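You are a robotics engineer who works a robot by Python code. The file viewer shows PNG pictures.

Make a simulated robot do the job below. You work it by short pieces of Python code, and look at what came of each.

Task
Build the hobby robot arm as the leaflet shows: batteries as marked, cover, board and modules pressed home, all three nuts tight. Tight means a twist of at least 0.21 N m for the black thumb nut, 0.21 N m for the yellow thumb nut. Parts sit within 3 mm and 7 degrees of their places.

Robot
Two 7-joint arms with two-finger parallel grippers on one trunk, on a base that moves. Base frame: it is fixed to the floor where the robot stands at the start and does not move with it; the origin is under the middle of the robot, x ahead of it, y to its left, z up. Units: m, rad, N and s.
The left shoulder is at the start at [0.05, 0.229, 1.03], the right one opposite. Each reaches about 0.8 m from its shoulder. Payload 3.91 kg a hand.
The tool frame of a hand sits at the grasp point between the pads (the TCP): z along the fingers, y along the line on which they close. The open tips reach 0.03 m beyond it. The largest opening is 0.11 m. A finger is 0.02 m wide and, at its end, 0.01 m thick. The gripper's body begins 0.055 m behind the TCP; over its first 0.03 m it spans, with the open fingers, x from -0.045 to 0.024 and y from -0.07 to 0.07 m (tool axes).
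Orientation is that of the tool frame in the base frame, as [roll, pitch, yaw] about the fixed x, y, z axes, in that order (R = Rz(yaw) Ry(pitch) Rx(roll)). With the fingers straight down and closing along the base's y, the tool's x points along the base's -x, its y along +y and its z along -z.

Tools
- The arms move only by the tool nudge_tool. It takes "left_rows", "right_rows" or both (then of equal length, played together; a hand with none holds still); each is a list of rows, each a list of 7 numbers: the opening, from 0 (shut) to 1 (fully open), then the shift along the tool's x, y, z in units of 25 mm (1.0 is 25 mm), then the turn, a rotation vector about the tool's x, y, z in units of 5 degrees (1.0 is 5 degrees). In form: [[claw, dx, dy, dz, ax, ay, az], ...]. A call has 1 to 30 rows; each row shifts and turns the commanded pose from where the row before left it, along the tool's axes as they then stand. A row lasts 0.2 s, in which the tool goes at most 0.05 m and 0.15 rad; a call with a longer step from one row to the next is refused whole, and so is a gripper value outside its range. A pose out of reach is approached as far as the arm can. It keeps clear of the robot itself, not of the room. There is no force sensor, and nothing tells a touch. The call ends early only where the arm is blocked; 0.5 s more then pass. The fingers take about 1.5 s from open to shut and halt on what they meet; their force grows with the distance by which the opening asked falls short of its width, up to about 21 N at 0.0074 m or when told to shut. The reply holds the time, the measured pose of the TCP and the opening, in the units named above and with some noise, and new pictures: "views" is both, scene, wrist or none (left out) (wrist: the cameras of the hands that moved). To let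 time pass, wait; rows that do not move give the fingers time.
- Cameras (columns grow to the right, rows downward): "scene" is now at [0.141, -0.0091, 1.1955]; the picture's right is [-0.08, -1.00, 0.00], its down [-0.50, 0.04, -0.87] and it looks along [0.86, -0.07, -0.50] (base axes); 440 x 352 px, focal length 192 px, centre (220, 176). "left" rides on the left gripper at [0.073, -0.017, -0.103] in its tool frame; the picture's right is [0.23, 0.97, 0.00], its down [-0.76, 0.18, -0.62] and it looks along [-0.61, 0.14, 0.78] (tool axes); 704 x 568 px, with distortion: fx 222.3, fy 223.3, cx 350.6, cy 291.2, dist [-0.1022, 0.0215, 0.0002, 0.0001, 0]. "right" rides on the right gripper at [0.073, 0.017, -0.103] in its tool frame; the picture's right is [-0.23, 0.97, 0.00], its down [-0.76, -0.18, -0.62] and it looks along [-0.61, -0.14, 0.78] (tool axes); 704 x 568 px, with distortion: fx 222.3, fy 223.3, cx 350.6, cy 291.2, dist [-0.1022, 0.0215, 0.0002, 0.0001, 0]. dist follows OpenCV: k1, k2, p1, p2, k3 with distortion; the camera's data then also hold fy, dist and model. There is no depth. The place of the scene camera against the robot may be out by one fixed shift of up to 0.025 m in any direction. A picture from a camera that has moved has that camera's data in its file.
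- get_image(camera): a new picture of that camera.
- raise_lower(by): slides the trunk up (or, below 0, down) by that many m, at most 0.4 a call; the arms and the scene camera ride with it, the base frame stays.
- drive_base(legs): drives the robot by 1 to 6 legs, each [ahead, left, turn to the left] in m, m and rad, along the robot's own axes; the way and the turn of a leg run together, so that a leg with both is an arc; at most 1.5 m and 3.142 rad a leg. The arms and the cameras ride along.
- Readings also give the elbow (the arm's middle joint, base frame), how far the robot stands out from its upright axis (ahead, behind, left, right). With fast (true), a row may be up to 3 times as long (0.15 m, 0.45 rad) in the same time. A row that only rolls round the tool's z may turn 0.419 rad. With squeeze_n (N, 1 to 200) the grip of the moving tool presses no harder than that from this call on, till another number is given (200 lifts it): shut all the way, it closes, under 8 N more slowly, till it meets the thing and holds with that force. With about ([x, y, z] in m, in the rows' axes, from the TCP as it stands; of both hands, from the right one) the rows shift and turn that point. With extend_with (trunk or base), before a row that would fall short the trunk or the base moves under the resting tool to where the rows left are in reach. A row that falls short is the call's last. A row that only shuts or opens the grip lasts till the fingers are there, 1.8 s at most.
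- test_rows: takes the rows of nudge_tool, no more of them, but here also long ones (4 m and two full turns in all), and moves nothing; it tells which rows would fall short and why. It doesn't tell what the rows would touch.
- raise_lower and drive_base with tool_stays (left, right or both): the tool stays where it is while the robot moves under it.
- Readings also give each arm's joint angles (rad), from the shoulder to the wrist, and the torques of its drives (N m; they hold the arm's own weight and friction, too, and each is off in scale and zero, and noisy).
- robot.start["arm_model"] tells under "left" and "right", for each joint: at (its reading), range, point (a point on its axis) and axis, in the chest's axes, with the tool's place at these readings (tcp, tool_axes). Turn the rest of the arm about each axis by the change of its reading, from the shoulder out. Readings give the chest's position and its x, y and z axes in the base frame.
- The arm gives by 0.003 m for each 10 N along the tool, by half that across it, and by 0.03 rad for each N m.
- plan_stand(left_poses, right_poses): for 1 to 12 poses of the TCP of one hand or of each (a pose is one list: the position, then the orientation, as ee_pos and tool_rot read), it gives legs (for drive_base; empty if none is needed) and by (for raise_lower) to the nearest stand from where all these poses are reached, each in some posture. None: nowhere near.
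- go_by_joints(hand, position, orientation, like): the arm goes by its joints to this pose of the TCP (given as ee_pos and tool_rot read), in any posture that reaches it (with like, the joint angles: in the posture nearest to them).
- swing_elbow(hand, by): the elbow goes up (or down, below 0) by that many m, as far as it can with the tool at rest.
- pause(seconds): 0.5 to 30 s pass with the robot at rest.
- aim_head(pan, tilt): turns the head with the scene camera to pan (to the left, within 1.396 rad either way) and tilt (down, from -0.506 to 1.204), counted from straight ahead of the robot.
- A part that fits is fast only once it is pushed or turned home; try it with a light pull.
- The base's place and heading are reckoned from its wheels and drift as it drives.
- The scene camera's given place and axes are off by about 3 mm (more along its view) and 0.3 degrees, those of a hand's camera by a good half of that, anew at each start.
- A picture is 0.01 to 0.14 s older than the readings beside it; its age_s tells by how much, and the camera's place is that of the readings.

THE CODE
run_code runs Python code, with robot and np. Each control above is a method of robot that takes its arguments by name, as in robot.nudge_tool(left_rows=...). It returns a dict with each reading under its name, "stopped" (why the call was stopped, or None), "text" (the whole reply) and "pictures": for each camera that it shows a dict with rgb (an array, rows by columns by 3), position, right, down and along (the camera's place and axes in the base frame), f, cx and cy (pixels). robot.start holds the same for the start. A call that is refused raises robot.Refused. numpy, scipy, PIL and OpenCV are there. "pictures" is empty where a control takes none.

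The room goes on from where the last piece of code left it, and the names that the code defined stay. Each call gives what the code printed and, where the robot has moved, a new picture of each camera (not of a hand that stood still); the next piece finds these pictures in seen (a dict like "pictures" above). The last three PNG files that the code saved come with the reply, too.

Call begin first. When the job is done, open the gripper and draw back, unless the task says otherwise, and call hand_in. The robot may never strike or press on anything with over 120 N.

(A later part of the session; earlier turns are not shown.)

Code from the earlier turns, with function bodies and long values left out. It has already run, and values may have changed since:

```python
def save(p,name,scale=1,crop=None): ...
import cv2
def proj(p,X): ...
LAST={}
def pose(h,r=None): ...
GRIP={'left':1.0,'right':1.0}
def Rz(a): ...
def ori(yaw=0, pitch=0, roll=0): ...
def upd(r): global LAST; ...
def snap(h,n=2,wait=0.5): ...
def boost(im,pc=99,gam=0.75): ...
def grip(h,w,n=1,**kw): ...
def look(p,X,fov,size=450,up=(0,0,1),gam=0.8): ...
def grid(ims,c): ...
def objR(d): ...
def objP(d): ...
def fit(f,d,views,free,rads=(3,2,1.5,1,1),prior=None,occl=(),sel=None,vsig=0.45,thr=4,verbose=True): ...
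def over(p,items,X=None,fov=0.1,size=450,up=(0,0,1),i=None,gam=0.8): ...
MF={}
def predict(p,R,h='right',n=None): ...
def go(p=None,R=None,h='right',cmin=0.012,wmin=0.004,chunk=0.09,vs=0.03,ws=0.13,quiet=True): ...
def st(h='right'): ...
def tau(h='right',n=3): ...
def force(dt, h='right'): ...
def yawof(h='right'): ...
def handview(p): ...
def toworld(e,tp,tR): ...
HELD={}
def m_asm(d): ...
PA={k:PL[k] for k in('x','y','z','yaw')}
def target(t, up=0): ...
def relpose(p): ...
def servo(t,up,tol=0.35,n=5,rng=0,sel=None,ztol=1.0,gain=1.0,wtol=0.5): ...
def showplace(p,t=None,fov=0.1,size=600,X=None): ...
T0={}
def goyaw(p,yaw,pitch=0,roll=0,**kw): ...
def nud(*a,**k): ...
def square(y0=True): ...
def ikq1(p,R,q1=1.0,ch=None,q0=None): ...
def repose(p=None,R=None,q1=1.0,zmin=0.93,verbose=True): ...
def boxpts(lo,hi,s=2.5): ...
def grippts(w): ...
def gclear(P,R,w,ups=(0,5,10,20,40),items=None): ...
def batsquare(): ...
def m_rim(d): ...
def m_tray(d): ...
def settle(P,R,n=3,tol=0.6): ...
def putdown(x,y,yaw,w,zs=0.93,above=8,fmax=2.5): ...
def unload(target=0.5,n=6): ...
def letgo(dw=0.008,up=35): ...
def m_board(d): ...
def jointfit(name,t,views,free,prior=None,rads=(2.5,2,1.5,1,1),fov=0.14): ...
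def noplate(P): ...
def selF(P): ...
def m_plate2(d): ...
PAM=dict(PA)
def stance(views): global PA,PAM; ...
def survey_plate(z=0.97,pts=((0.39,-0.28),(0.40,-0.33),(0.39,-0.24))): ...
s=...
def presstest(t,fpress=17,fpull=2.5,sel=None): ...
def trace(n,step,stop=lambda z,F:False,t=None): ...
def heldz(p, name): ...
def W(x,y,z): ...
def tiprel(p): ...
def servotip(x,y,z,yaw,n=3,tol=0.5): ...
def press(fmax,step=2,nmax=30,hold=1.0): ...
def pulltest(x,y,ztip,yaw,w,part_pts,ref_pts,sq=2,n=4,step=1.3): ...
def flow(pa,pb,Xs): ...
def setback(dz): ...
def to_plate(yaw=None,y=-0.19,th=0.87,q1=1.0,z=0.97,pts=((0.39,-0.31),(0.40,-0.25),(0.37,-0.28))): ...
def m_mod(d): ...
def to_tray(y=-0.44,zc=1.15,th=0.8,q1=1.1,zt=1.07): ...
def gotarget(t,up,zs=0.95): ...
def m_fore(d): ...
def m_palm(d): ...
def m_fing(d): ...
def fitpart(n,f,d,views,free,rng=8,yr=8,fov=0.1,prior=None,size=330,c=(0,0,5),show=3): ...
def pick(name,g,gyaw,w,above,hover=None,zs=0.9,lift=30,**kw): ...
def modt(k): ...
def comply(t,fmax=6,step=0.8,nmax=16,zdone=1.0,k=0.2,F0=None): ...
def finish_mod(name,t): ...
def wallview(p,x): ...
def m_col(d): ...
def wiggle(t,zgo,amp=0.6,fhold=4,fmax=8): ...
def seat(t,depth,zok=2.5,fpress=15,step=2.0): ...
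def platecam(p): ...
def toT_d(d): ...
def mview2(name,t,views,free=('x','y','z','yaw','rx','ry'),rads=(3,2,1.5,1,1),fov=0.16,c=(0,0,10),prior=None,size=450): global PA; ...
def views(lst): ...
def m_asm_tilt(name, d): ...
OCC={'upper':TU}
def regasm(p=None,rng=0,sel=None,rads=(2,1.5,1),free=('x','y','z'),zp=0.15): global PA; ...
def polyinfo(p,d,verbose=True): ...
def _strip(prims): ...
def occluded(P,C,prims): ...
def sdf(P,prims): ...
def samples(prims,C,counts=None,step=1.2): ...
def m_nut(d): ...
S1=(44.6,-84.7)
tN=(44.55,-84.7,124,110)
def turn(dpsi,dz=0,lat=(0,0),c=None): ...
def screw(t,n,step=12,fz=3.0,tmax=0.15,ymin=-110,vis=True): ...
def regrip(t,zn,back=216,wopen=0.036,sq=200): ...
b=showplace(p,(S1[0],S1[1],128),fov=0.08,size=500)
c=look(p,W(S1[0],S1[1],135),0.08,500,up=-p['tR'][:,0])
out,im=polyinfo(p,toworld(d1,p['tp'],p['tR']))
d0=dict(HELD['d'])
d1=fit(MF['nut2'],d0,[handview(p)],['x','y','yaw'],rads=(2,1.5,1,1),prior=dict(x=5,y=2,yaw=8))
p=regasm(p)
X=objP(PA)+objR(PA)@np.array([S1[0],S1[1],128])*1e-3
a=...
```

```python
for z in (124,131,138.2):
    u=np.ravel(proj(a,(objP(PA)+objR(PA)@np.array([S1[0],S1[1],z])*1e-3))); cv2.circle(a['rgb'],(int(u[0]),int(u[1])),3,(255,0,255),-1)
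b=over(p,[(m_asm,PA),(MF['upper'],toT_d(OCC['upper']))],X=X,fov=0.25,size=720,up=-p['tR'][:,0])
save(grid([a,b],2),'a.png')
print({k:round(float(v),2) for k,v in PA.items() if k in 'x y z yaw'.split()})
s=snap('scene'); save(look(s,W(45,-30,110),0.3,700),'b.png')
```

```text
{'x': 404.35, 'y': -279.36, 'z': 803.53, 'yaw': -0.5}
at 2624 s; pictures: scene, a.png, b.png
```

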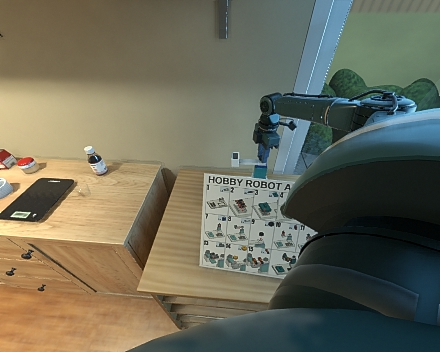

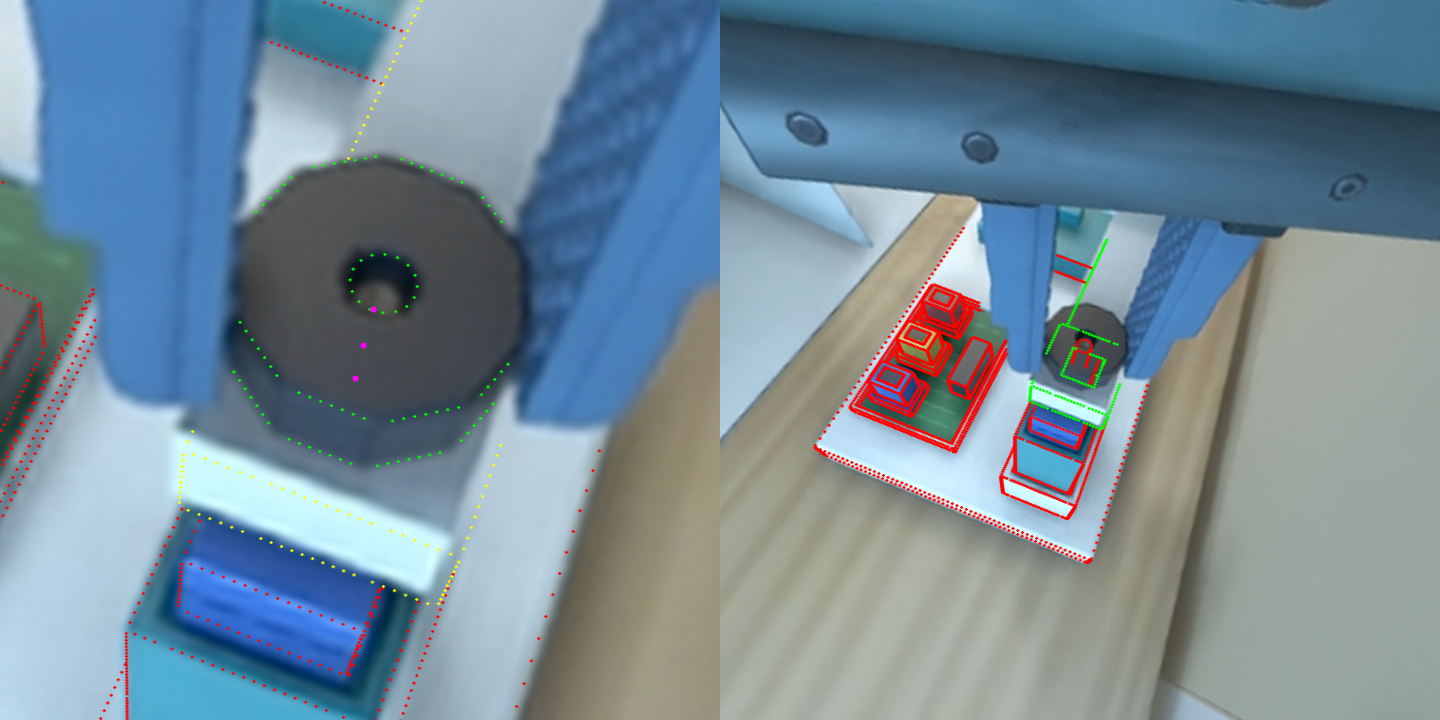

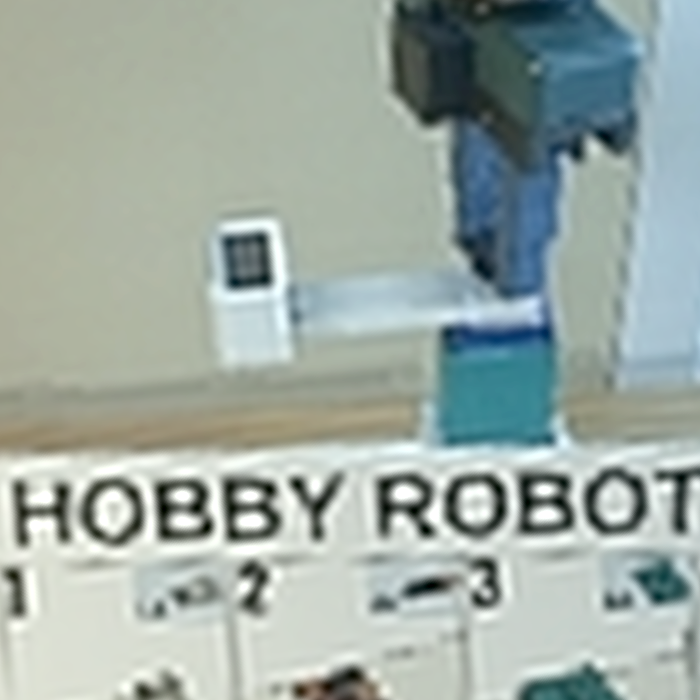

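```python
HELD['d'].update(x=0.6,y=-0.8,z=-32.4,yaw=0)
def nutview(p,fov=0.05,size=360):
    return look(p,objP(toworld(HELD['d'],p['tp'],p['tR']))+[0,0,0.004],fov,size,up=-p['tR'][:,0],gam=0.6)
ims=[nutview(snap('right'))]
for k in range(6):
    p=screw(tN,3); ims.append(nutview(p)); print('  tcp z',round(p['tp'][2]*1e3,1))
    if abs(tau()[6]-T0['t'][6])>0.12: break
save(grid(ims,4),'a.png'); st()
```

```text
yaw 97.7 e(0.2,2.0,5.6) F(-1.2,-0.4,-0.6) t7 0.03 -0.007 op 26.6 dz -0.6 res 0.33
yaw 85.7 e(0.0,1.2,6.6) F(-4.0,-0.1,1.3) t7 0.04 0.013 op 26.2 dz -0.6 res 0.39
yaw 73.6 e(0.6,1.2,5.7) F(-2.5,0.1,1.6) t7 0.04 -0.007 op 26.2 dz -0.3 res 0.37
  tcp z 965.5
yaw 61.3 e(0.5,1.2,5.7) F(-3.4,-0.1,1.9) t7 0.06 0.013 op 26.2 dz -0.3 res 0.40
yaw 49.3 e(0.7,1.2,5.6) F(-4.8,0.8,1.5) t7 0.04 0.007 op 26.2 dz -0.2 res 0.38
yaw 37.3 e(0.7,1.1,5.4) F(-4.5,1.1,2.8) t7 0.05 0.007 op 26.2 dz -0.3 res 0.37
  tcp z 965.1
yaw 25.3 e(0.8,1.0,5.5) F(-4.7,0.8,2.5) t7 0.04 0.010 op 26.2 dz -0.0 res 0.35
yaw 13.1 e(0.7,0.4,5.7) F(-3.6,0.7,3.0) t7 0.08 0.013 op 26.2 dz -0.1 res 0.33
yaw 1.5 e(0.7,0.5,5.6) F(-4.4,0.4,2.7) t7 0.05 0.010 op 26.2 dz -0.0 res 0.34
  tcp z 965.2
yaw -10.8 e(0.8,0.3,5.7) F(-1.9,1.4,3.9) t7 0.05 0.017 op 26.2 dz 0.0 res 0.37
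yaw -22.5 e(0.8,0.2,5.1) F(-2.2,1.2,3.5) t7 0.07 0.010 op 26.2 dz 0.2 res 0.38
yaw -34.4 e(0.5,0.2,5.2) F(-2.3,1.9,1.7) t7 0.04 0.007 op 26.2 dz 0.1 res 0.35
  tcp z 964.8
yaw -46.5 e(0.7,0.1,4.8) F(-2.4,3.3,3.4) t7 0.05 0.007 op 26.2 dz -0.3 res 0.33
yaw -58.7 e(0.6,0.0,5.3) F(-2.5,3.1,3.4) t7 0.06 0.013 op 26.2 dz 0.1 res 0.35
yaw -70.8 e(1.6,0.4,5.8) F(-0.2,3.9,3.7) t7 0.02 0.017 op 26.2 dz 0.1 res 0.39
  tcp z 965.6
yaw -82.6 e(1.0,0.1,5.2) F(-2.6,2.9,3.4) t7 0.04 0.003 op 26.2 dz 0.2 res 0.37
yaw -94.7 e(1.3,0.2,5.4) F(-0.7,3.2,2.0) t7 0.04 0.010 op 26.2 dz 0.1 res 0.36
yaw -106.6 e(1.4,0.5,5.2) F(-0.5,2.1,3.2) t7 0.03 0.007 op 26.1 dz -0.2 res 0.34
  tcp z 964.8
p [ 452.9 -365.2  965.2] yaw -106.6 q [ 0.79  1.3  -0.95  1.11  1.48 -1.37  2.48] clr [0.109 0.033] open 0.0261
at 2678 s; pictures: scene, right, a.png
```

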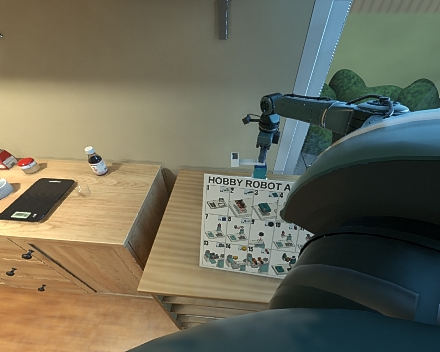

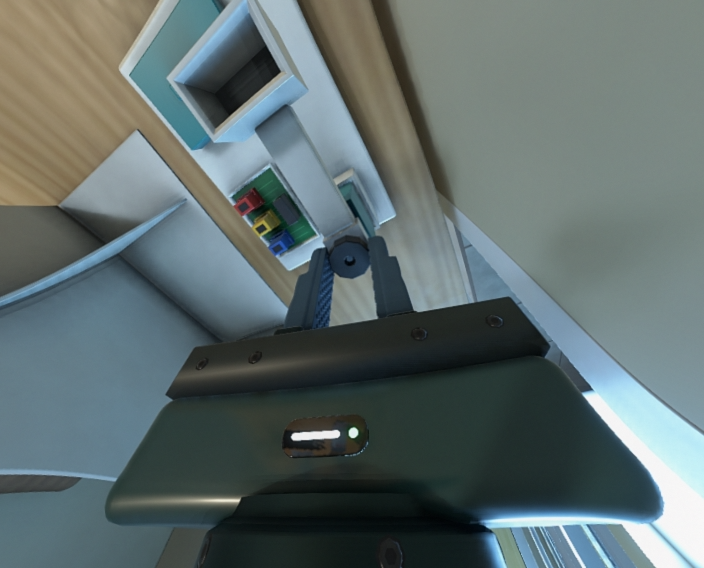

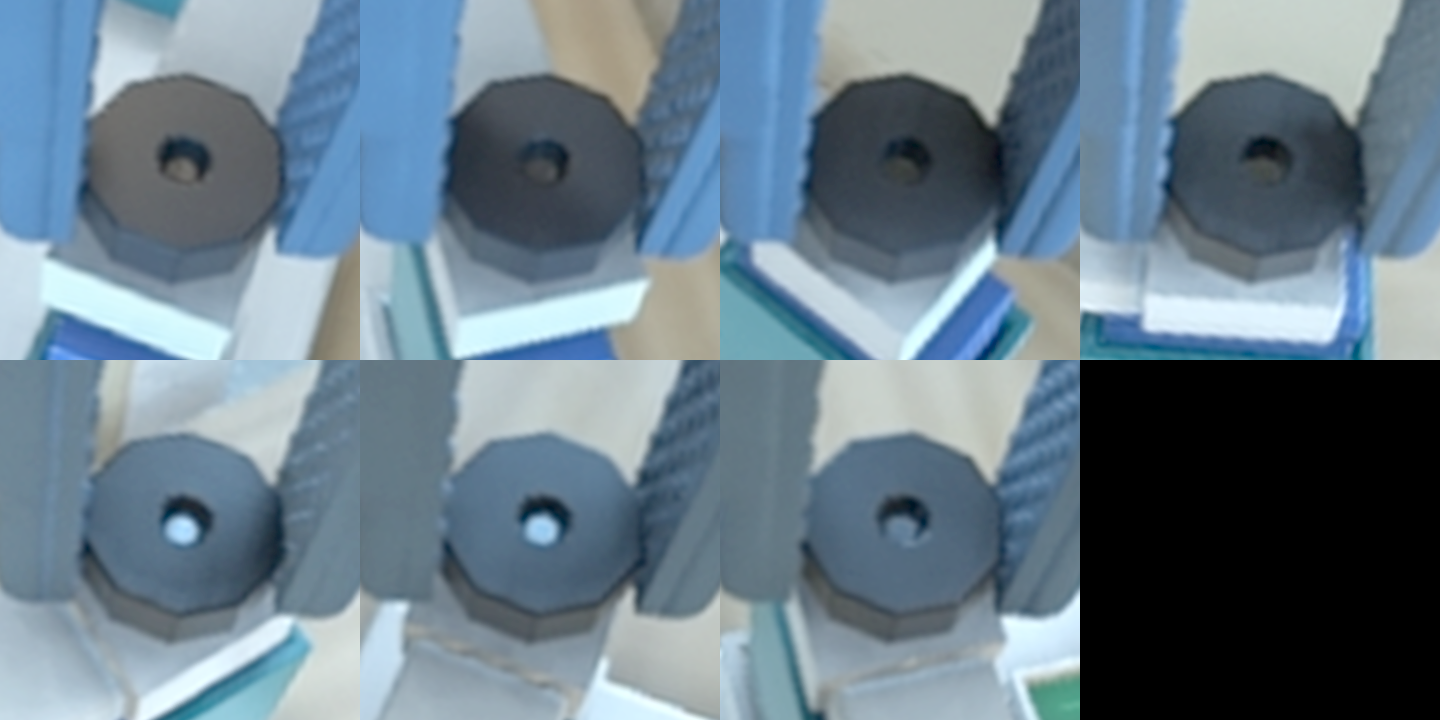

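```python
ims=[]; keep=[]
p=regasm(); ims.append(nutview(p,0.06)); keep.append(p); F,M=force(tau(n=3)-T0['t']); print(np.round(relpose(p),2),np.round(F,1))
for i in range(7):
    nud((0,0,0.7)); p=regasm(); F,M=force(tau(n=3)-T0['t']); rp=relpose(p); print(i,np.round(rp,2),np.round(F,1),round(p['tp'][2]*1e3,1)); ims.append(nutview(p,0.06)); keep.append(p)
    if F[2]>3.5 or rp[2]>132: break
save(grid(ims,4),'a.png')
```

```text
[  45.98  -84.22  129.2  -106.11    0.01   -0.78] [-0.1  2.1 -2.9]
0 [  46.18  -84.06  129.66 -106.09   -0.14   -0.79] [ 0.1  3.6 -1.6] 965.8
1 [  46.34  -83.95  129.65 -106.06   -0.18   -0.85] [-0.5  3.2 -1.6] 965.8
2 [  46.27  -84.15  129.74 -106.04   -0.1    -0.87] [-0.9  2.1  0.2] 965.9
3 [  46.25  -84.16  129.79 -106.04   -0.1    -0.87] [-0.6  2.3  0.1] 965.9
4 [  46.24  -84.19  129.81 -106.03   -0.11   -0.91] [-0.7  2.   1.9] 966.0
5 [  46.25  -84.22  129.92 -106.03   -0.11   -0.91] [-0.9  1.7  1.7] 966.1
6 [  46.32  -84.09  130.06 -106.02   -0.18   -0.92] [-0.8  1.8  3.6] 966.2
at 2692 s; pictures: scene, a.png
```

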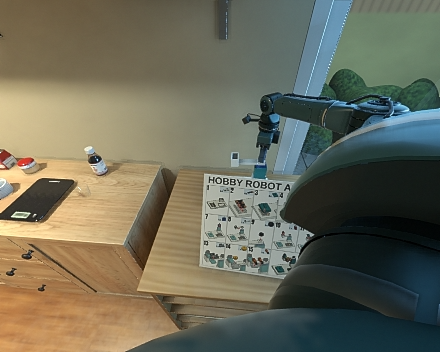

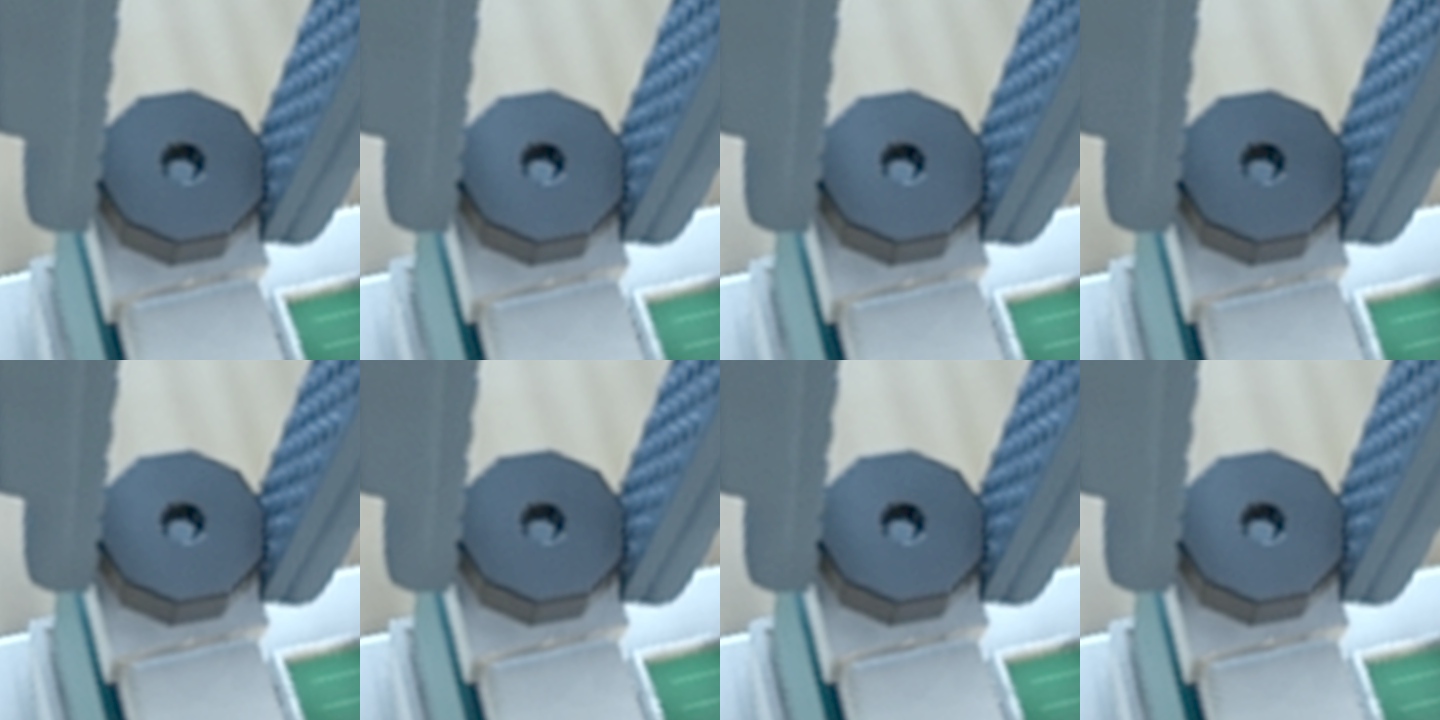

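```python
nud((0,0,-2.5))
HELD['d'].update(x=0.0,y=-0.6,z=-32.4)
tN=(44.8,-84.0,124,110)
p=regrip(tN,4.8)
STR={}
def stroke(t,key,step=12,per=3,tmax=0.12):
    ims=[]; STR[key]=[]
    p=snap('right'); ims.append(nutview(p)); STR[key].append(p)
    for k in range(6):
        p=screw(t,per,step=step,tmax=tmax); ims.append(nutview(p)); STR[key].append(p)
        if abs(tau()[6]-T0['t'][6])>tmax or yawof()<-100: break
    save(grid(ims,4),'a.png'); st(); return p
p=stroke(tN,'n1_3',step=18,per=2)
```

```text
F at release [-0.7  2.  -1.3]
rel [ 44.44 -84.25 128.74 110.11   0.13  -0.03] err [0.36 0.24 0.06] it 3 res 0.31 n 1765
closed 0.0269 F [-0.1 -0.1 -0.3] M [ 0.02  0.02 -0.  ]
yaw 91.5 e(-0.0,-0.2,3.3) F(-0.7,-0.1,-0.3) t7 0.06 -0.003 op 26.9 dz -0.5 res 0.34
yaw 73.6 e(0.1,-0.4,3.8) F(-0.8,-0.2,0.0) t7 0.04 -0.010 op 26.9 dz -0.6 res 0.36
yaw 55.4 e(-0.2,-0.6,3.7) F(-2.8,-0.1,2.3) t7 0.02 0.020 op 26.9 dz -0.6 res 0.38
yaw 37.4 e(-0.1,-0.4,3.1) F(-1.4,-0.1,2.4) t7 0.03 0.013 op 26.9 dz -0.1 res 0.37
yaw 19.5 e(-0.4,-0.6,4.0) F(-3.4,-0.2,1.9) t7 -0.01 0.007 op 26.9 dz -0.2 res 0.37
yaw 1.6 e(-0.3,-0.3,3.4) F(-2.1,1.2,2.7) t7 0.06 0.003 op 26.9 dz -0.2 res 0.38
yaw -16.5 e(-0.0,-0.4,3.6) F(0.3,1.0,3.1) t7 -0.01 -0.013 op 26.9 dz -0.1 res 0.42
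yaw -34.8 e(-0.2,-0.3,2.7) F(-0.2,2.1,3.1) t7 0.03 0.013 op 26.9 dz 0.0 res 0.33
yaw -52.4 e(-0.2,0.1,3.5) F(-1.5,1.8,2.8) t7 0.06 0.013 op 26.9 dz 0.0 res 0.35
yaw -70.9 e(-0.1,-0.2,3.4) F(-1.1,1.6,3.1) t7 0.01 0.017 op 26.9 dz -0.0 res 0.34
yaw -88.7 e(0.0,0.1,3.3) F(-1.0,2.5,2.2) t7 0.07 0.000 op 26.9 dz 0.0 res 0.36
yaw -106.9 e(0.5,0.3,2.9) F(-1.1,1.8,2.7) t7 0.04 0.010 op 26.9 dz -0.2 res 0.29
p [ 449.7 -364.   962.8] yaw -106.9 q [ 0.81  1.32 -1.    1.13  1.49 -1.35  2.5 ] clr [0.113 0.035] open 0.0269
at 2753 s; pictures: scene, a.png
```

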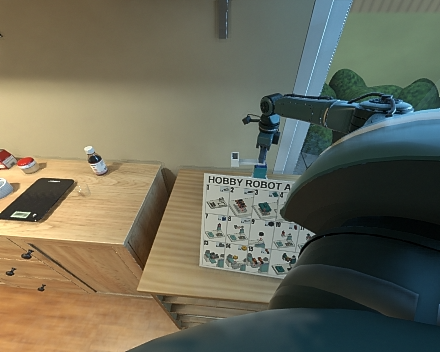

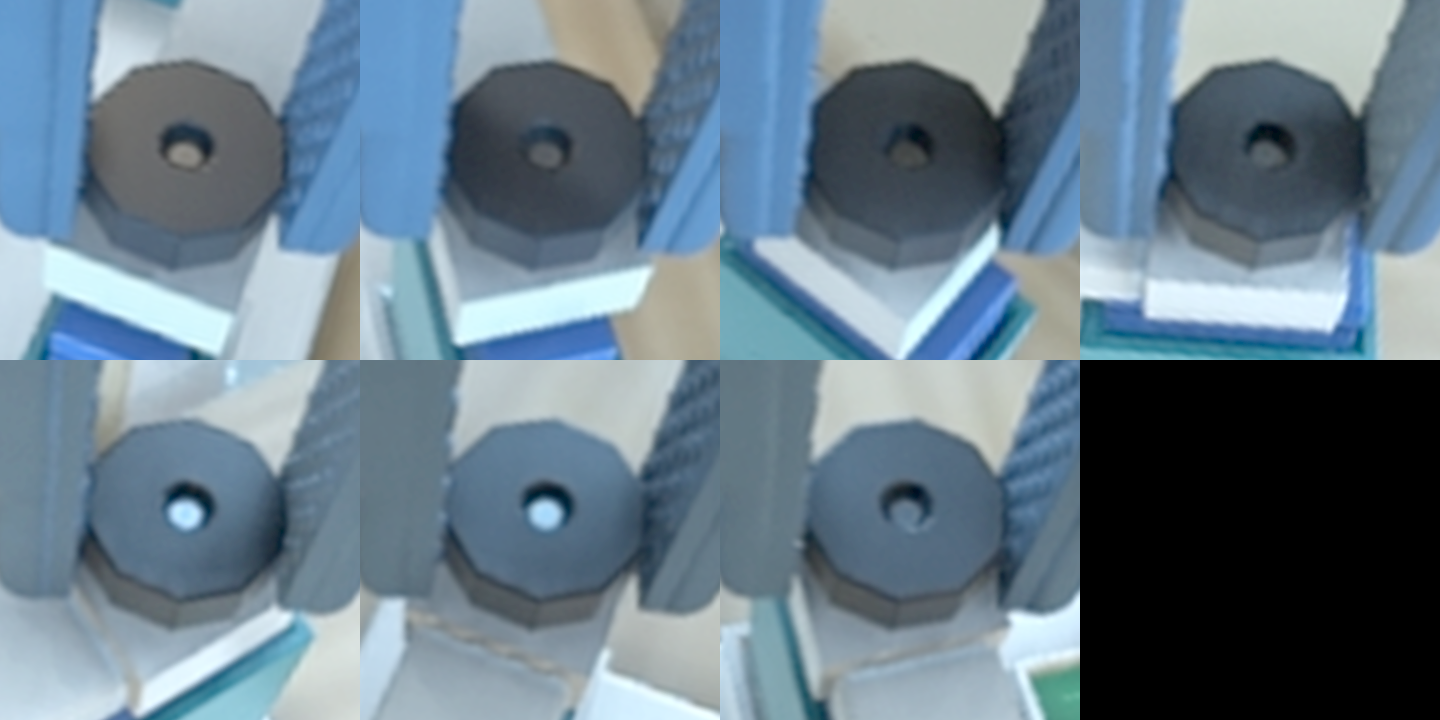

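```python
for nm,pp in (('s2',keep[0]),('s3a',STR['n1_3'][0]),('s3b',STR['n1_3'][4]),('s3c',STR['n1_3'][6])):
    d0=dict(HELD['d']); d0['x']=1.5
    print(nm,end=' '); d2=fit(MF['nut2'],d0,[handview(pp)],['x','y','z','yaw','rx','ry'],rads=(3,2,1.5,1,1),prior=dict(x=5,y=2,z=5,yaw=8,rx=8,ry=8))
NUTD=dict(HELD['d'])
print('F at release',np.round(unload(),1)); grip('right',0.038); upd(robot.pause(seconds=0.5)); HELD.clear(); nud((0,0,45),vs=0.006)
Pn=W(44.6,-84.5,130)
goyaw(Pn+[0,0,0.085],70)
for yw,pt in ((90,45),(70,45),(60,40),(90,30)):
    P=Pn+Rz(yw)@[-0.045,0,0.04]; cl,mg,em,q=predict(P,ori(yw,pt),'right'); print(yw,pt,np.round(cl,3),round(mg,2),round(em,4),np.round(q,2))
```

```text
s2 x=1.21(0.68) y=-0.91(0.31) z=-33.35(1.07) yaw=-4.03(2.69) rx=-0.62(1.79) ry=1.49(1.25) n 86 res 0.15
s3a x=1.61(0.59) y=-0.57(0.28) z=-31.33(0.93) yaw=-2.98(2.62) rx=3.12(1.66) ry=0.07(1.35) n 90 res 0.12
s3b x=1.79(0.65) y=-0.38(0.30) z=-31.34(0.99) yaw=-3.14(2.57) rx=3.84(1.76) ry=-0.11(1.44) n 89 res 0.19
s3c x=2.05(0.70) y=-0.96(0.30) z=-32.16(1.06) yaw=-4.48(2.67) rx=-0.71(1.74) ry=1.64(1.26) n 88 res 0.14
F at release [-1.4  2.5  0.2]
90 45 [0.116 0.03 ] 0.05 0.0 [ 0.45  1.48 -1.05  0.88  2.81 -1.12 -1.85]
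70 45 [0.116 0.033] 0.0 0.065 [ 0.77  1.69 -1.53  1.29  2.86 -0.64 -1.73]
60 40 [0.102 0.034] 0.06 0.0 [ 0.73  1.74 -1.47  1.47  2.8  -0.41 -1.36]
90 30 [0.133 0.031] 0.48 0.0 [ 0.51  1.53 -1.    1.03  2.39 -1.04 -1.54]
at 2763 s; pictures: scene, right
```

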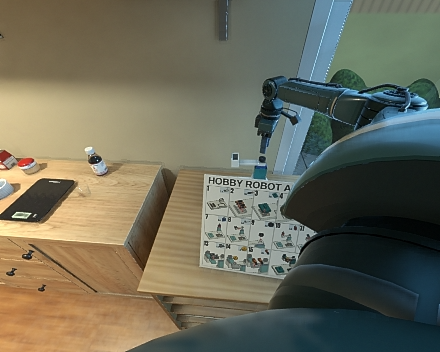

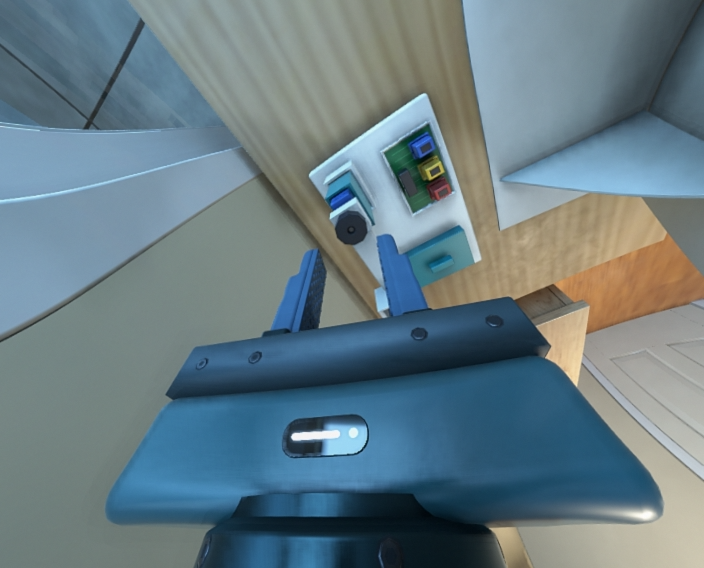

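```python
def sideview(Pn,yaw=90,pitch=38,back=0.06,up=0.045):
    P=Pn+Rz(yaw)@[-back,0,up]
    go(P+[0,0,0.04],ori(yaw,0)); go(P+[0,0,0.03],ori(yaw,pitch)); go(P,ori(yaw,pitch)); p=snap('right',n=4); st(); return p
def sideback():
    p0,R0=pose('right'); go(p0+[0,0,0.03],R0); go(p0+[0,0,0.04],ori(90,0))
p=sideview(Pn); SV1=p
save(look(p,Pn+[0,0,-0.005],0.075,900,gam=0.7),'a.png'); print(p['position']-Pn)
```

```text
p [ 448.3 -425.   977. ] yaw 90.0 q [ 0.55  1.53 -1.14  0.93  2.68 -1.09 -1.76] clr [0.129 0.041] open 0.0379
[-0.0175 -0.1818  0.081 ]
at 2767 s; pictures: scene, right, a.png
```

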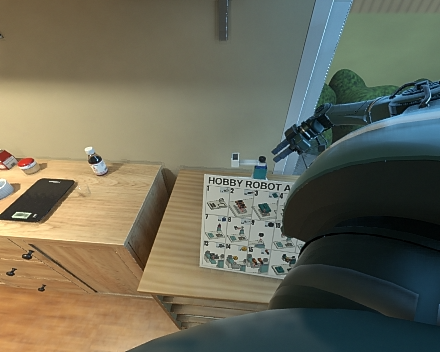

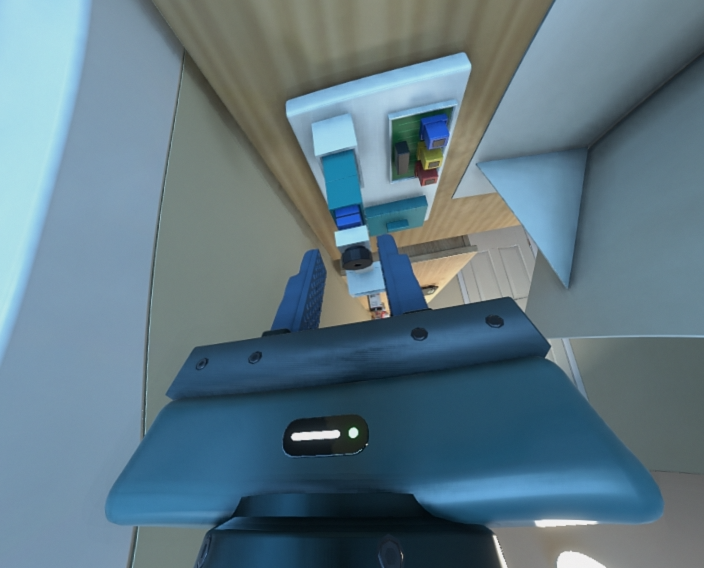

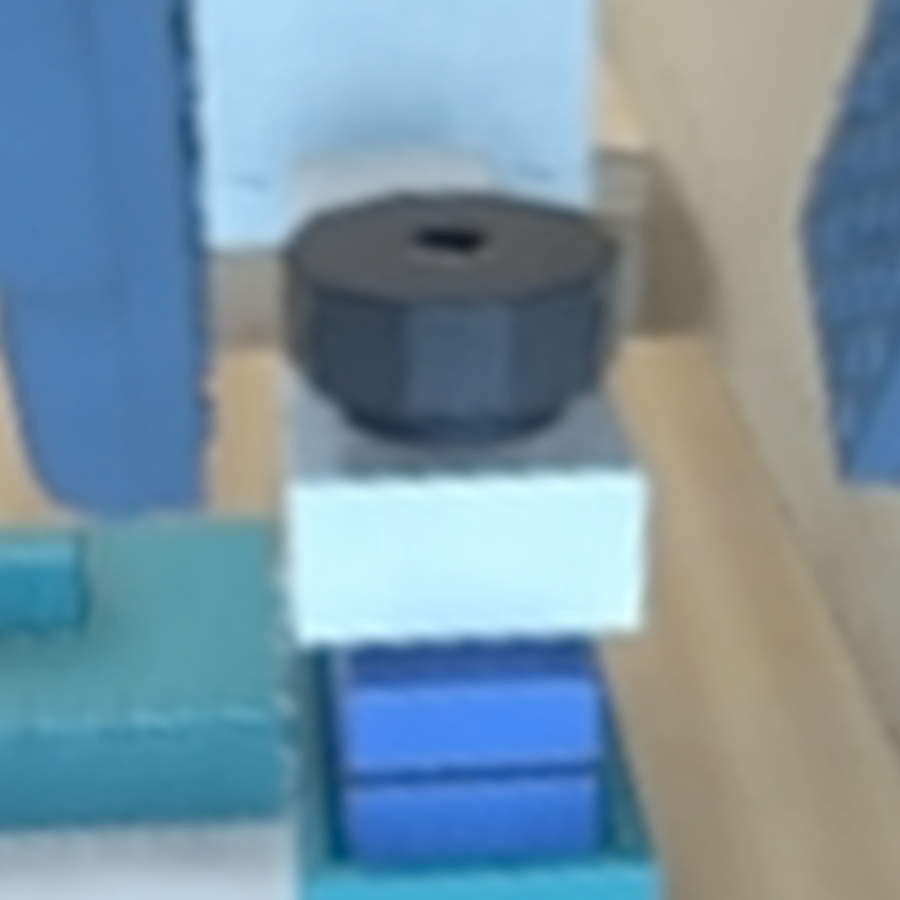

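```python
sideback()
def renut(name,d,t,zn,yaw,sq=200):
    HELD['n']=name; HELD['d']=dict(d); t2=(t[0],t[1],t[2],yaw-PAM['yaw'])
    P,R=target(t2,zn+25); goyaw([P[0],P[1],P[2]+0.02],yaw); go(P,R)
    HELD.clear(); p=regasm(); HELD['n']=name; HELD['d']=dict(d)
    p=servo(t2,zn+14,gain=0.7,n=4,tol=0.5,ztol=1)
    p=servo(t2,zn,gain=0.8,n=5,tol=0.4,ztol=0.6)
    nud((0,0,0.8)); nud((0,0,-0.8)); T0['t']=tau(n=4)
    grip('right',0.0,squeeze_n=sq); upd(robot.pause(seconds=1.0))
    F,M=force(tau(n=3)-T0['t']); print('closed',LAST['right_opening'],'F',np.round(F,1),'M',np.round(M,2))
p=renut('nut2',NUTD,tN,3.6,109.1)
p=stroke(tN,'n1_4',step=12,per=3,tmax=0.08)
```

```text
rel [ 44.59 -83.91 141.57 109.58   0.04   0.11] err [ 0.21 -0.1   0.03] it 2 res 0.31 n 1794
rel [ 45.06 -84.54 127.76 109.58  -0.01   0.05] err [-0.26  0.55 -0.16] it 4 res 0.33 n 1764
closed 0.027 F [-0.7  0.   0.3] M [ 0.08 -0.07 -0.01]
yaw 96.7 e(0.4,-0.8,3.3) F(-0.7,0.5,2.1) t7 0.07 0.010 op 27.0 dz -0.6 res 0.32
yaw 84.8 e(0.2,-1.0,3.8) F(-0.3,-0.1,-0.3) t7 0.01 -0.013 op 27.0 dz -0.2 res 0.35
yaw 72.8 e(-0.0,-0.9,3.6) F(-1.7,0.3,1.7) t7 0.03 -0.007 op 27.0 dz -0.6 res 0.39
yaw 60.7 e(-0.0,-1.0,3.0) F(-1.1,0.8,2.6) t7 0.04 0.020 op 27.0 dz -0.2 res 0.36
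yaw 48.8 e(-0.3,-0.9,3.0) F(-0.7,0.2,2.4) t7 0.02 0.003 op 27.0 dz -0.1 res 0.39
yaw 37.0 e(-0.2,-1.2,2.9) F(-1.0,0.1,2.3) t7 0.03 0.013 op 27.0 dz -0.1 res 0.37
yaw 24.7 e(-0.0,-0.6,3.2) F(-0.5,1.5,2.4) t7 0.02 -0.007 op 27.0 dz -0.1 res 0.38
yaw 12.9 e(-0.5,-0.9,3.5) F(-0.9,1.3,2.8) t7 0.02 0.007 op 27.0 dz -0.1 res 0.38
yaw 0.8 e(-0.7,-1.0,2.8) F(-1.1,0.8,2.5) t7 0.04 0.003 op 27.0 dz -0.0 res 0.37
yaw -11.3 e(-1.0,-0.6,3.0) F(-1.5,0.8,3.7) t7 0.03 0.027 op 27.0 dz -0.2 res 0.39
yaw -23.2 e(-0.6,-0.3,3.1) F(-1.5,0.5,1.9) t7 0.04 0.013 op 27.0 dz 0.1 res 0.41
yaw -35.3 e(-0.7,-0.4,2.8) F(-1.4,0.3,3.4) t7 0.03 0.010 op 27.0 dz -0.2 res 0.36
yaw -47.3 e(-0.7,-0.3,3.1) F(-2.1,-0.3,2.0) t7 0.06 0.010 op 27.0 dz 0.1 res 0.35
yaw -59.3 e(-0.6,-0.1,2.6) F(-0.5,0.7,2.4) t7 0.04 0.013 op 27.0 dz -0.2 res 0.35
yaw -71.1 e(-0.6,-0.2,2.0) F(-1.3,-0.1,2.6) t7 0.05 0.017 op 27.0 dz -0.1 res 0.34
yaw -83.4 e(-0.4,-0.1,2.3) F(-0.7,0.2,4.3) t7 0.05 0.017 op 27.0 dz -0.0 res 0.35
yaw -95.2 e(-0.0,0.2,2.4) F(-1.6,1.2,2.2) t7 0.04 0.017 op 27.0 dz 0.3 res 0.35
yaw -107.2 e(0.1,0.4,2.2) F(-1.5,0.1,1.8) t7 0.01 -0.023 op 27.0 dz -0.2 res 0.30
p [ 449.3 -364.5  962.1] yaw -107.2 q [ 0.7   1.3  -0.84  1.13  1.43 -1.37  2.51] clr [0.105 0.036] open 0.027
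at 2838 s; pictures: scene, right, a.png
```

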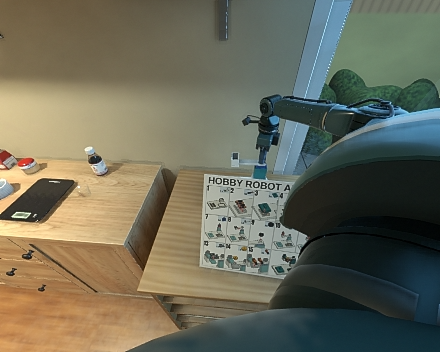

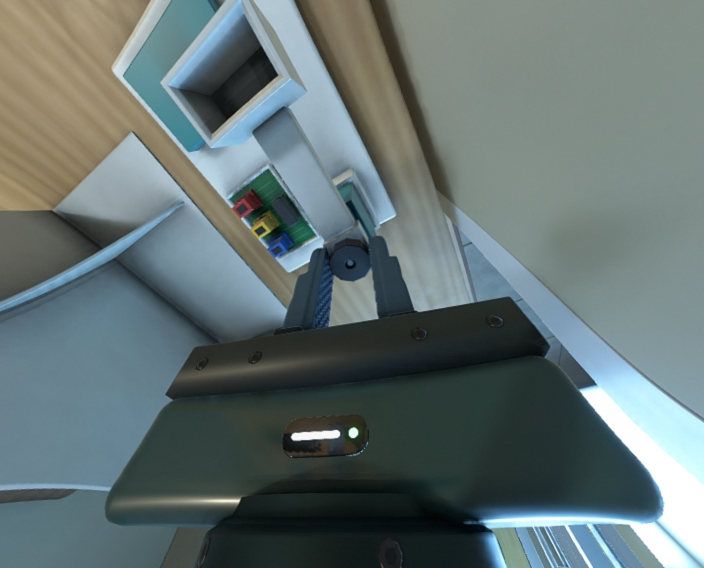

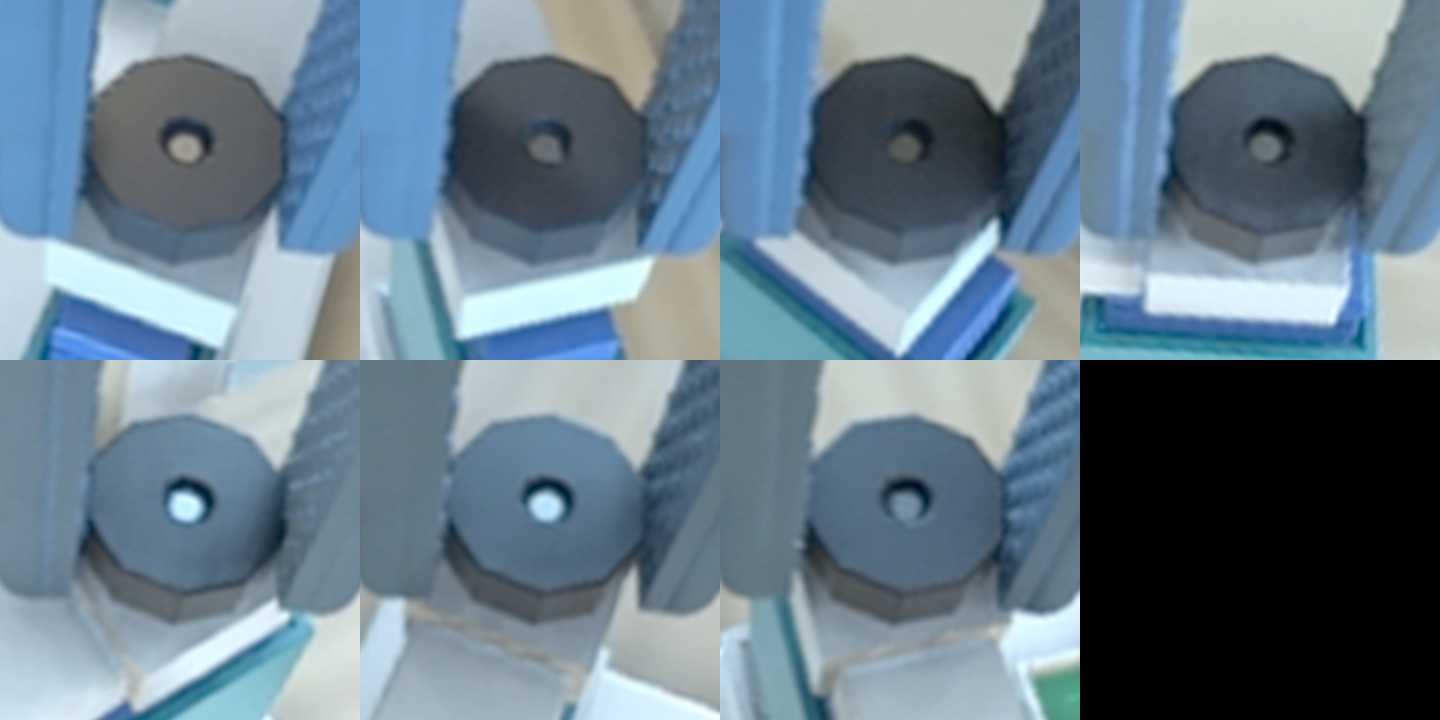

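```python
p=regrip(tN,3.0)
p=stroke(tN,'n1_5',step=12,per=3,tmax=0.08)
```

```text
F at release [-0.9 -0.  -0.5]
rel [ 44.25 -84.18 127.96 109.36  -0.32   0.07] err [ 0.55  0.18 -0.96] it 3 res 0.34 n 1779
closed 0.0262 F [ 0.8  0.1 -0.5] M [-0.02  0.14  0.  ]
yaw 96.8 e(0.1,-0.4,2.7) F(0.8,0.6,3.1) t7 0.05 0.007 op 26.2 dz -0.6 res 0.33
yaw 85.0 e(0.2,-0.6,2.5) F(1.2,0.8,1.1) t7 0.00 -0.003 op 26.2 dz 0.0 res 0.32
yaw 72.7 e(0.1,-0.1,3.0) F(-1.2,0.3,2.7) t7 0.05 -0.013 op 26.2 dz -0.4 res 0.37
yaw 60.8 e(0.2,-0.3,3.1) F(-0.0,0.8,0.6) t7 0.06 -0.007 op 26.0 dz 0.1 res 0.38
yaw 48.8 e(-0.2,-0.5,2.9) F(-1.8,1.2,2.8) t7 0.03 0.020 op 26.0 dz -0.5 res 0.39
yaw 37.0 e(-0.1,-0.7,3.0) F(-0.0,0.3,3.3) t7 0.03 0.020 op 26.0 dz -0.0 res 0.38
yaw 25.1 e(-0.3,-0.4,3.1) F(-0.3,1.9,3.4) t7 0.07 -0.003 op 25.7 dz 0.1 res 0.37
yaw 12.7 e(-0.1,-0.6,2.8) F(0.0,1.6,2.5) t7 0.06 -0.010 op 25.7 dz 0.1 res 0.34
yaw 0.6 e(-0.2,-0.2,3.1) F(0.2,2.1,3.2) t7 0.03 0.013 op 25.7 dz -0.1 res 0.36
yaw -11.2 e(-0.6,-0.2,2.7) F(0.9,2.3,0.7) t7 0.02 -0.010 op 25.6 dz 0.0 res 0.37
yaw -23.2 e(-1.2,-0.4,3.0) F(-1.5,-0.1,2.7) t7 0.05 0.003 op 25.6 dz -0.5 res 0.41
yaw -35.3 e(-1.6,0.1,2.8) F(-0.1,1.0,3.0) t7 0.02 0.013 op 25.3 dz -0.1 res 0.38
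yaw -47.4 e(-1.3,0.3,3.0) F(-0.3,0.6,2.7) t7 0.06 0.010 op 25.3 dz -0.0 res 0.38
yaw -59.2 e(-1.3,-0.1,2.5) F(-0.5,-0.5,4.4) t7 0.04 0.003 op 25.3 dz -0.1 res 0.38
yaw -71.3 e(-0.9,0.3,2.4) F(0.0,0.1,3.1) t7 0.04 0.020 op 25.3 dz 0.3 res 0.37
yaw -82.9 e(-0.7,0.3,2.2) F(-0.5,0.1,2.7) t7 0.03 0.007 op 25.3 dz 0.0 res 0.35
yaw -94.9 e(-0.5,0.5,2.0) F(-0.3,0.4,2.5) t7 0.04 0.010 op 25.3 dz -0.1 res 0.36
yaw -107.0 e(0.0,0.7,2.1) F(-0.6,0.3,3.3) t7 -0.04 0.023 op 25.3 dz -0.1 res 0.30
p [ 450.  -364.4  961.7] yaw -107.0 q [ 0.73  1.31 -0.9   1.14  1.45 -1.35  2.52] clr [0.11  0.037] open 0.0253
at 2912 s; pictures: scene, a.png
```

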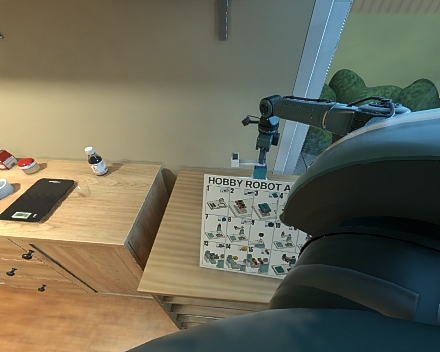

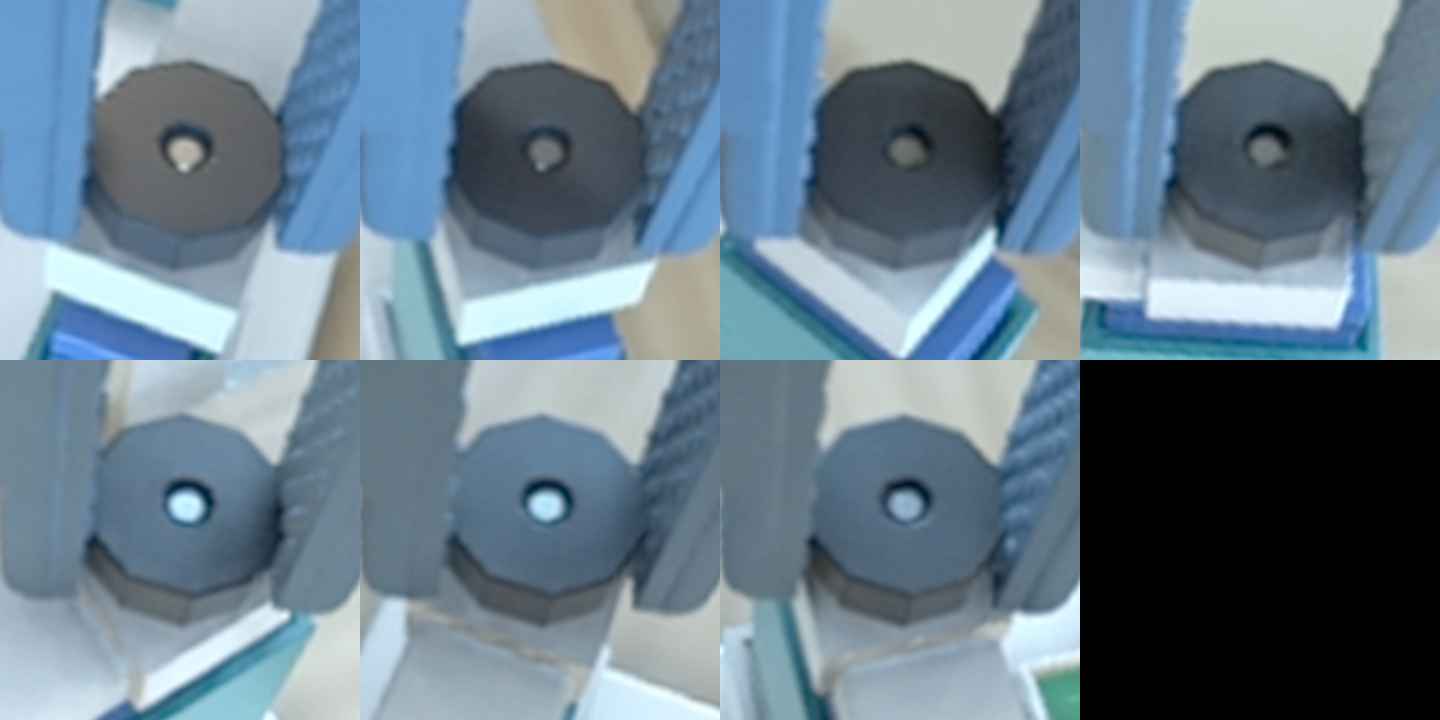

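```python
for k in (6,7):
    p=regrip(tN,2.6)
    p=stroke(tN,f'n1_{k}',step=12,per=3,tmax=0.07)
    if yawof()>-100 or abs(tau()[6]-T0['t'][6])>0.07: break
```

```text
F at release [ 1.7  1.  -1.2]
rel [ 44.57 -84.27 126.13 109.35  -0.07   0.21] err [0.23 0.27 0.47] it 3 res 0.31 n 1772
closed 0.026 F [-0.6 -0.2  0.4] M [ 0.07 -0.1   0.01]
yaw 96.8 e(0.1,-0.1,2.0) F(-1.0,-1.8,1.8) t7 -0.05 0.007 op 26.0 dz -0.6 res 0.33
yaw 84.9 e(0.0,-0.3,2.3) F(-0.5,0.1,-0.1) t7 0.04 -0.000 op 26.0 dz -0.2 res 0.35
yaw 73.2 e(-0.3,-0.1,2.3) F(-2.5,-0.4,-0.5) t7 0.02 0.010 op 26.0 dz -0.6 res 0.38
yaw 60.9 e(-0.1,-0.6,2.4) F(-2.1,-0.8,2.1) t7 0.02 0.017 op 26.0 dz -0.6 res 0.40
yaw 48.8 e(-0.0,-0.4,2.0) F(-2.1,-0.4,1.9) t7 0.02 0.013 op 26.0 dz -0.2 res 0.37
yaw 36.7 e(0.4,-0.4,2.4) F(-1.9,-0.0,1.6) t7 0.04 0.013 op 26.0 dz -0.2 res 0.39
yaw 24.6 e(0.3,-0.4,2.1) F(-2.5,0.3,3.3) t7 0.06 0.020 op 26.0 dz -0.3 res 0.35
yaw 13.0 e(0.1,-0.5,2.4) F(-2.6,0.8,4.0) t7 0.05 0.013 op 26.0 dz 0.1 res 0.34
yaw 0.8 e(0.4,-0.3,2.3) F(-1.6,1.4,4.0) t7 0.03 0.017 op 26.0 dz 0.2 res 0.39
yaw -11.2 e(0.4,-0.2,2.4) F(-2.0,1.2,3.7) t7 0.05 0.003 op 26.0 dz 0.2 res 0.38
yaw -23.2 e(0.1,-0.1,2.5) F(-2.0,1.6,1.7) t7 0.03 0.017 op 26.0 dz 0.2 res 0.41
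yaw -35.4 e(-0.0,-0.2,2.2) F(-1.7,1.9,3.5) t7 0.03 0.013 op 26.0 dz -0.3 res 0.36
yaw -47.3 e(0.2,0.1,2.3) F(-1.8,2.3,1.8) t7 0.04 0.020 op 25.7 dz 0.2 res 0.33
yaw -59.1 e(-0.1,-0.1,2.1) F(-2.5,1.8,1.8) t7 -0.01 0.000 op 25.7 dz -0.3 res 0.36
yaw -71.3 e(-0.0,-0.1,2.3) F(-2.3,2.3,3.4) t7 0.02 0.017 op 25.7 dz -0.3 res 0.39
yaw -83.4 e(1.2,-0.1,2.1) F(-1.1,2.9,2.0) t7 -0.01 0.020 op 25.7 dz 0.0 res 0.40
yaw -95.1 e(0.6,-0.2,2.0) F(-1.2,1.9,2.2) t7 0.04 0.017 op 25.7 dz -0.2 res 0.36
yaw -107.3 e(0.4,-0.2,1.9) F(-1.3,2.5,3.8) t7 0.04 0.013 op 25.6 dz -0.2 res 0.34
p [ 450.2 -365.6  962. ] yaw -107.3 q [ 0.71  1.29 -0.85  1.11  1.44 -1.38  2.5 ] clr [0.104 0.034] open 0.0256
F at release [ 0.4  2.5 -1.4]
rel [ 44.66 -83.88 127.   109.36  -0.13   0.13] err [ 0.14 -0.13 -0.4 ] it 2 res 0.34 n 1764
closed 0.0271 F [-0.1  0.1  0.3] M [-0.03 -0.01  0.01]
yaw 97.2 e(0.2,0.3,2.7) F(0.0,0.5,1.9) t7 0.01 -0.013 op 27.1 dz -0.6 res 0.37
yaw 84.8 e(0.2,0.3,2.0) F(-1.4,-0.3,2.4) t7 0.04 0.013 op 27.1 dz -0.2 res 0.35
yaw 73.1 e(0.2,0.3,2.2) F(-0.5,-0.2,-0.0) t7 -0.05 -0.010 op 27.1 dz -0.1 res 0.37
yaw 60.7 e(0.1,0.1,2.1) F(-2.0,-0.3,2.0) t7 0.05 0.020 op 26.8 dz -0.6 res 0.36
yaw 48.7 e(0.1,-0.3,1.8) F(-3.4,0.1,1.8) t7 0.06 0.047 op 26.5 dz -0.2 res 0.40
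yaw 36.6 e(-0.1,0.1,1.9) F(-3.2,1.3,3.4) t7 0.07 0.047 op 26.5 dz -0.3 res 0.38
yaw 24.8 e(0.1,-0.0,2.4) F(-3.4,0.8,2.9) t7 0.09 0.063 op 26.5 dz 0.1 res 0.37
yaw 12.7 e(0.5,-0.1,2.8) F(-2.1,1.7,3.1) t7 0.11 0.067 op 26.5 dz -0.0 res 0.36
yaw 1.2 e(0.8,-0.2,2.2) F(-2.0,2.0,3.1) t7 0.16 0.077 op 26.5 dz 0.0 res 0.37
yaw -11.0 e(0.6,-0.1,2.1) F(-2.8,1.9,3.6) t7 0.15 0.103 op 26.5 dz 0.1 res 0.37
p [ 450.3 -363.5  962. ] yaw -11.0 q [ 0.74  1.3  -0.89  1.13  1.44 -1.36  0.84] clr [0.109 0.052] open 0.0265
at 3039 s; pictures: scene, right, a.png
```

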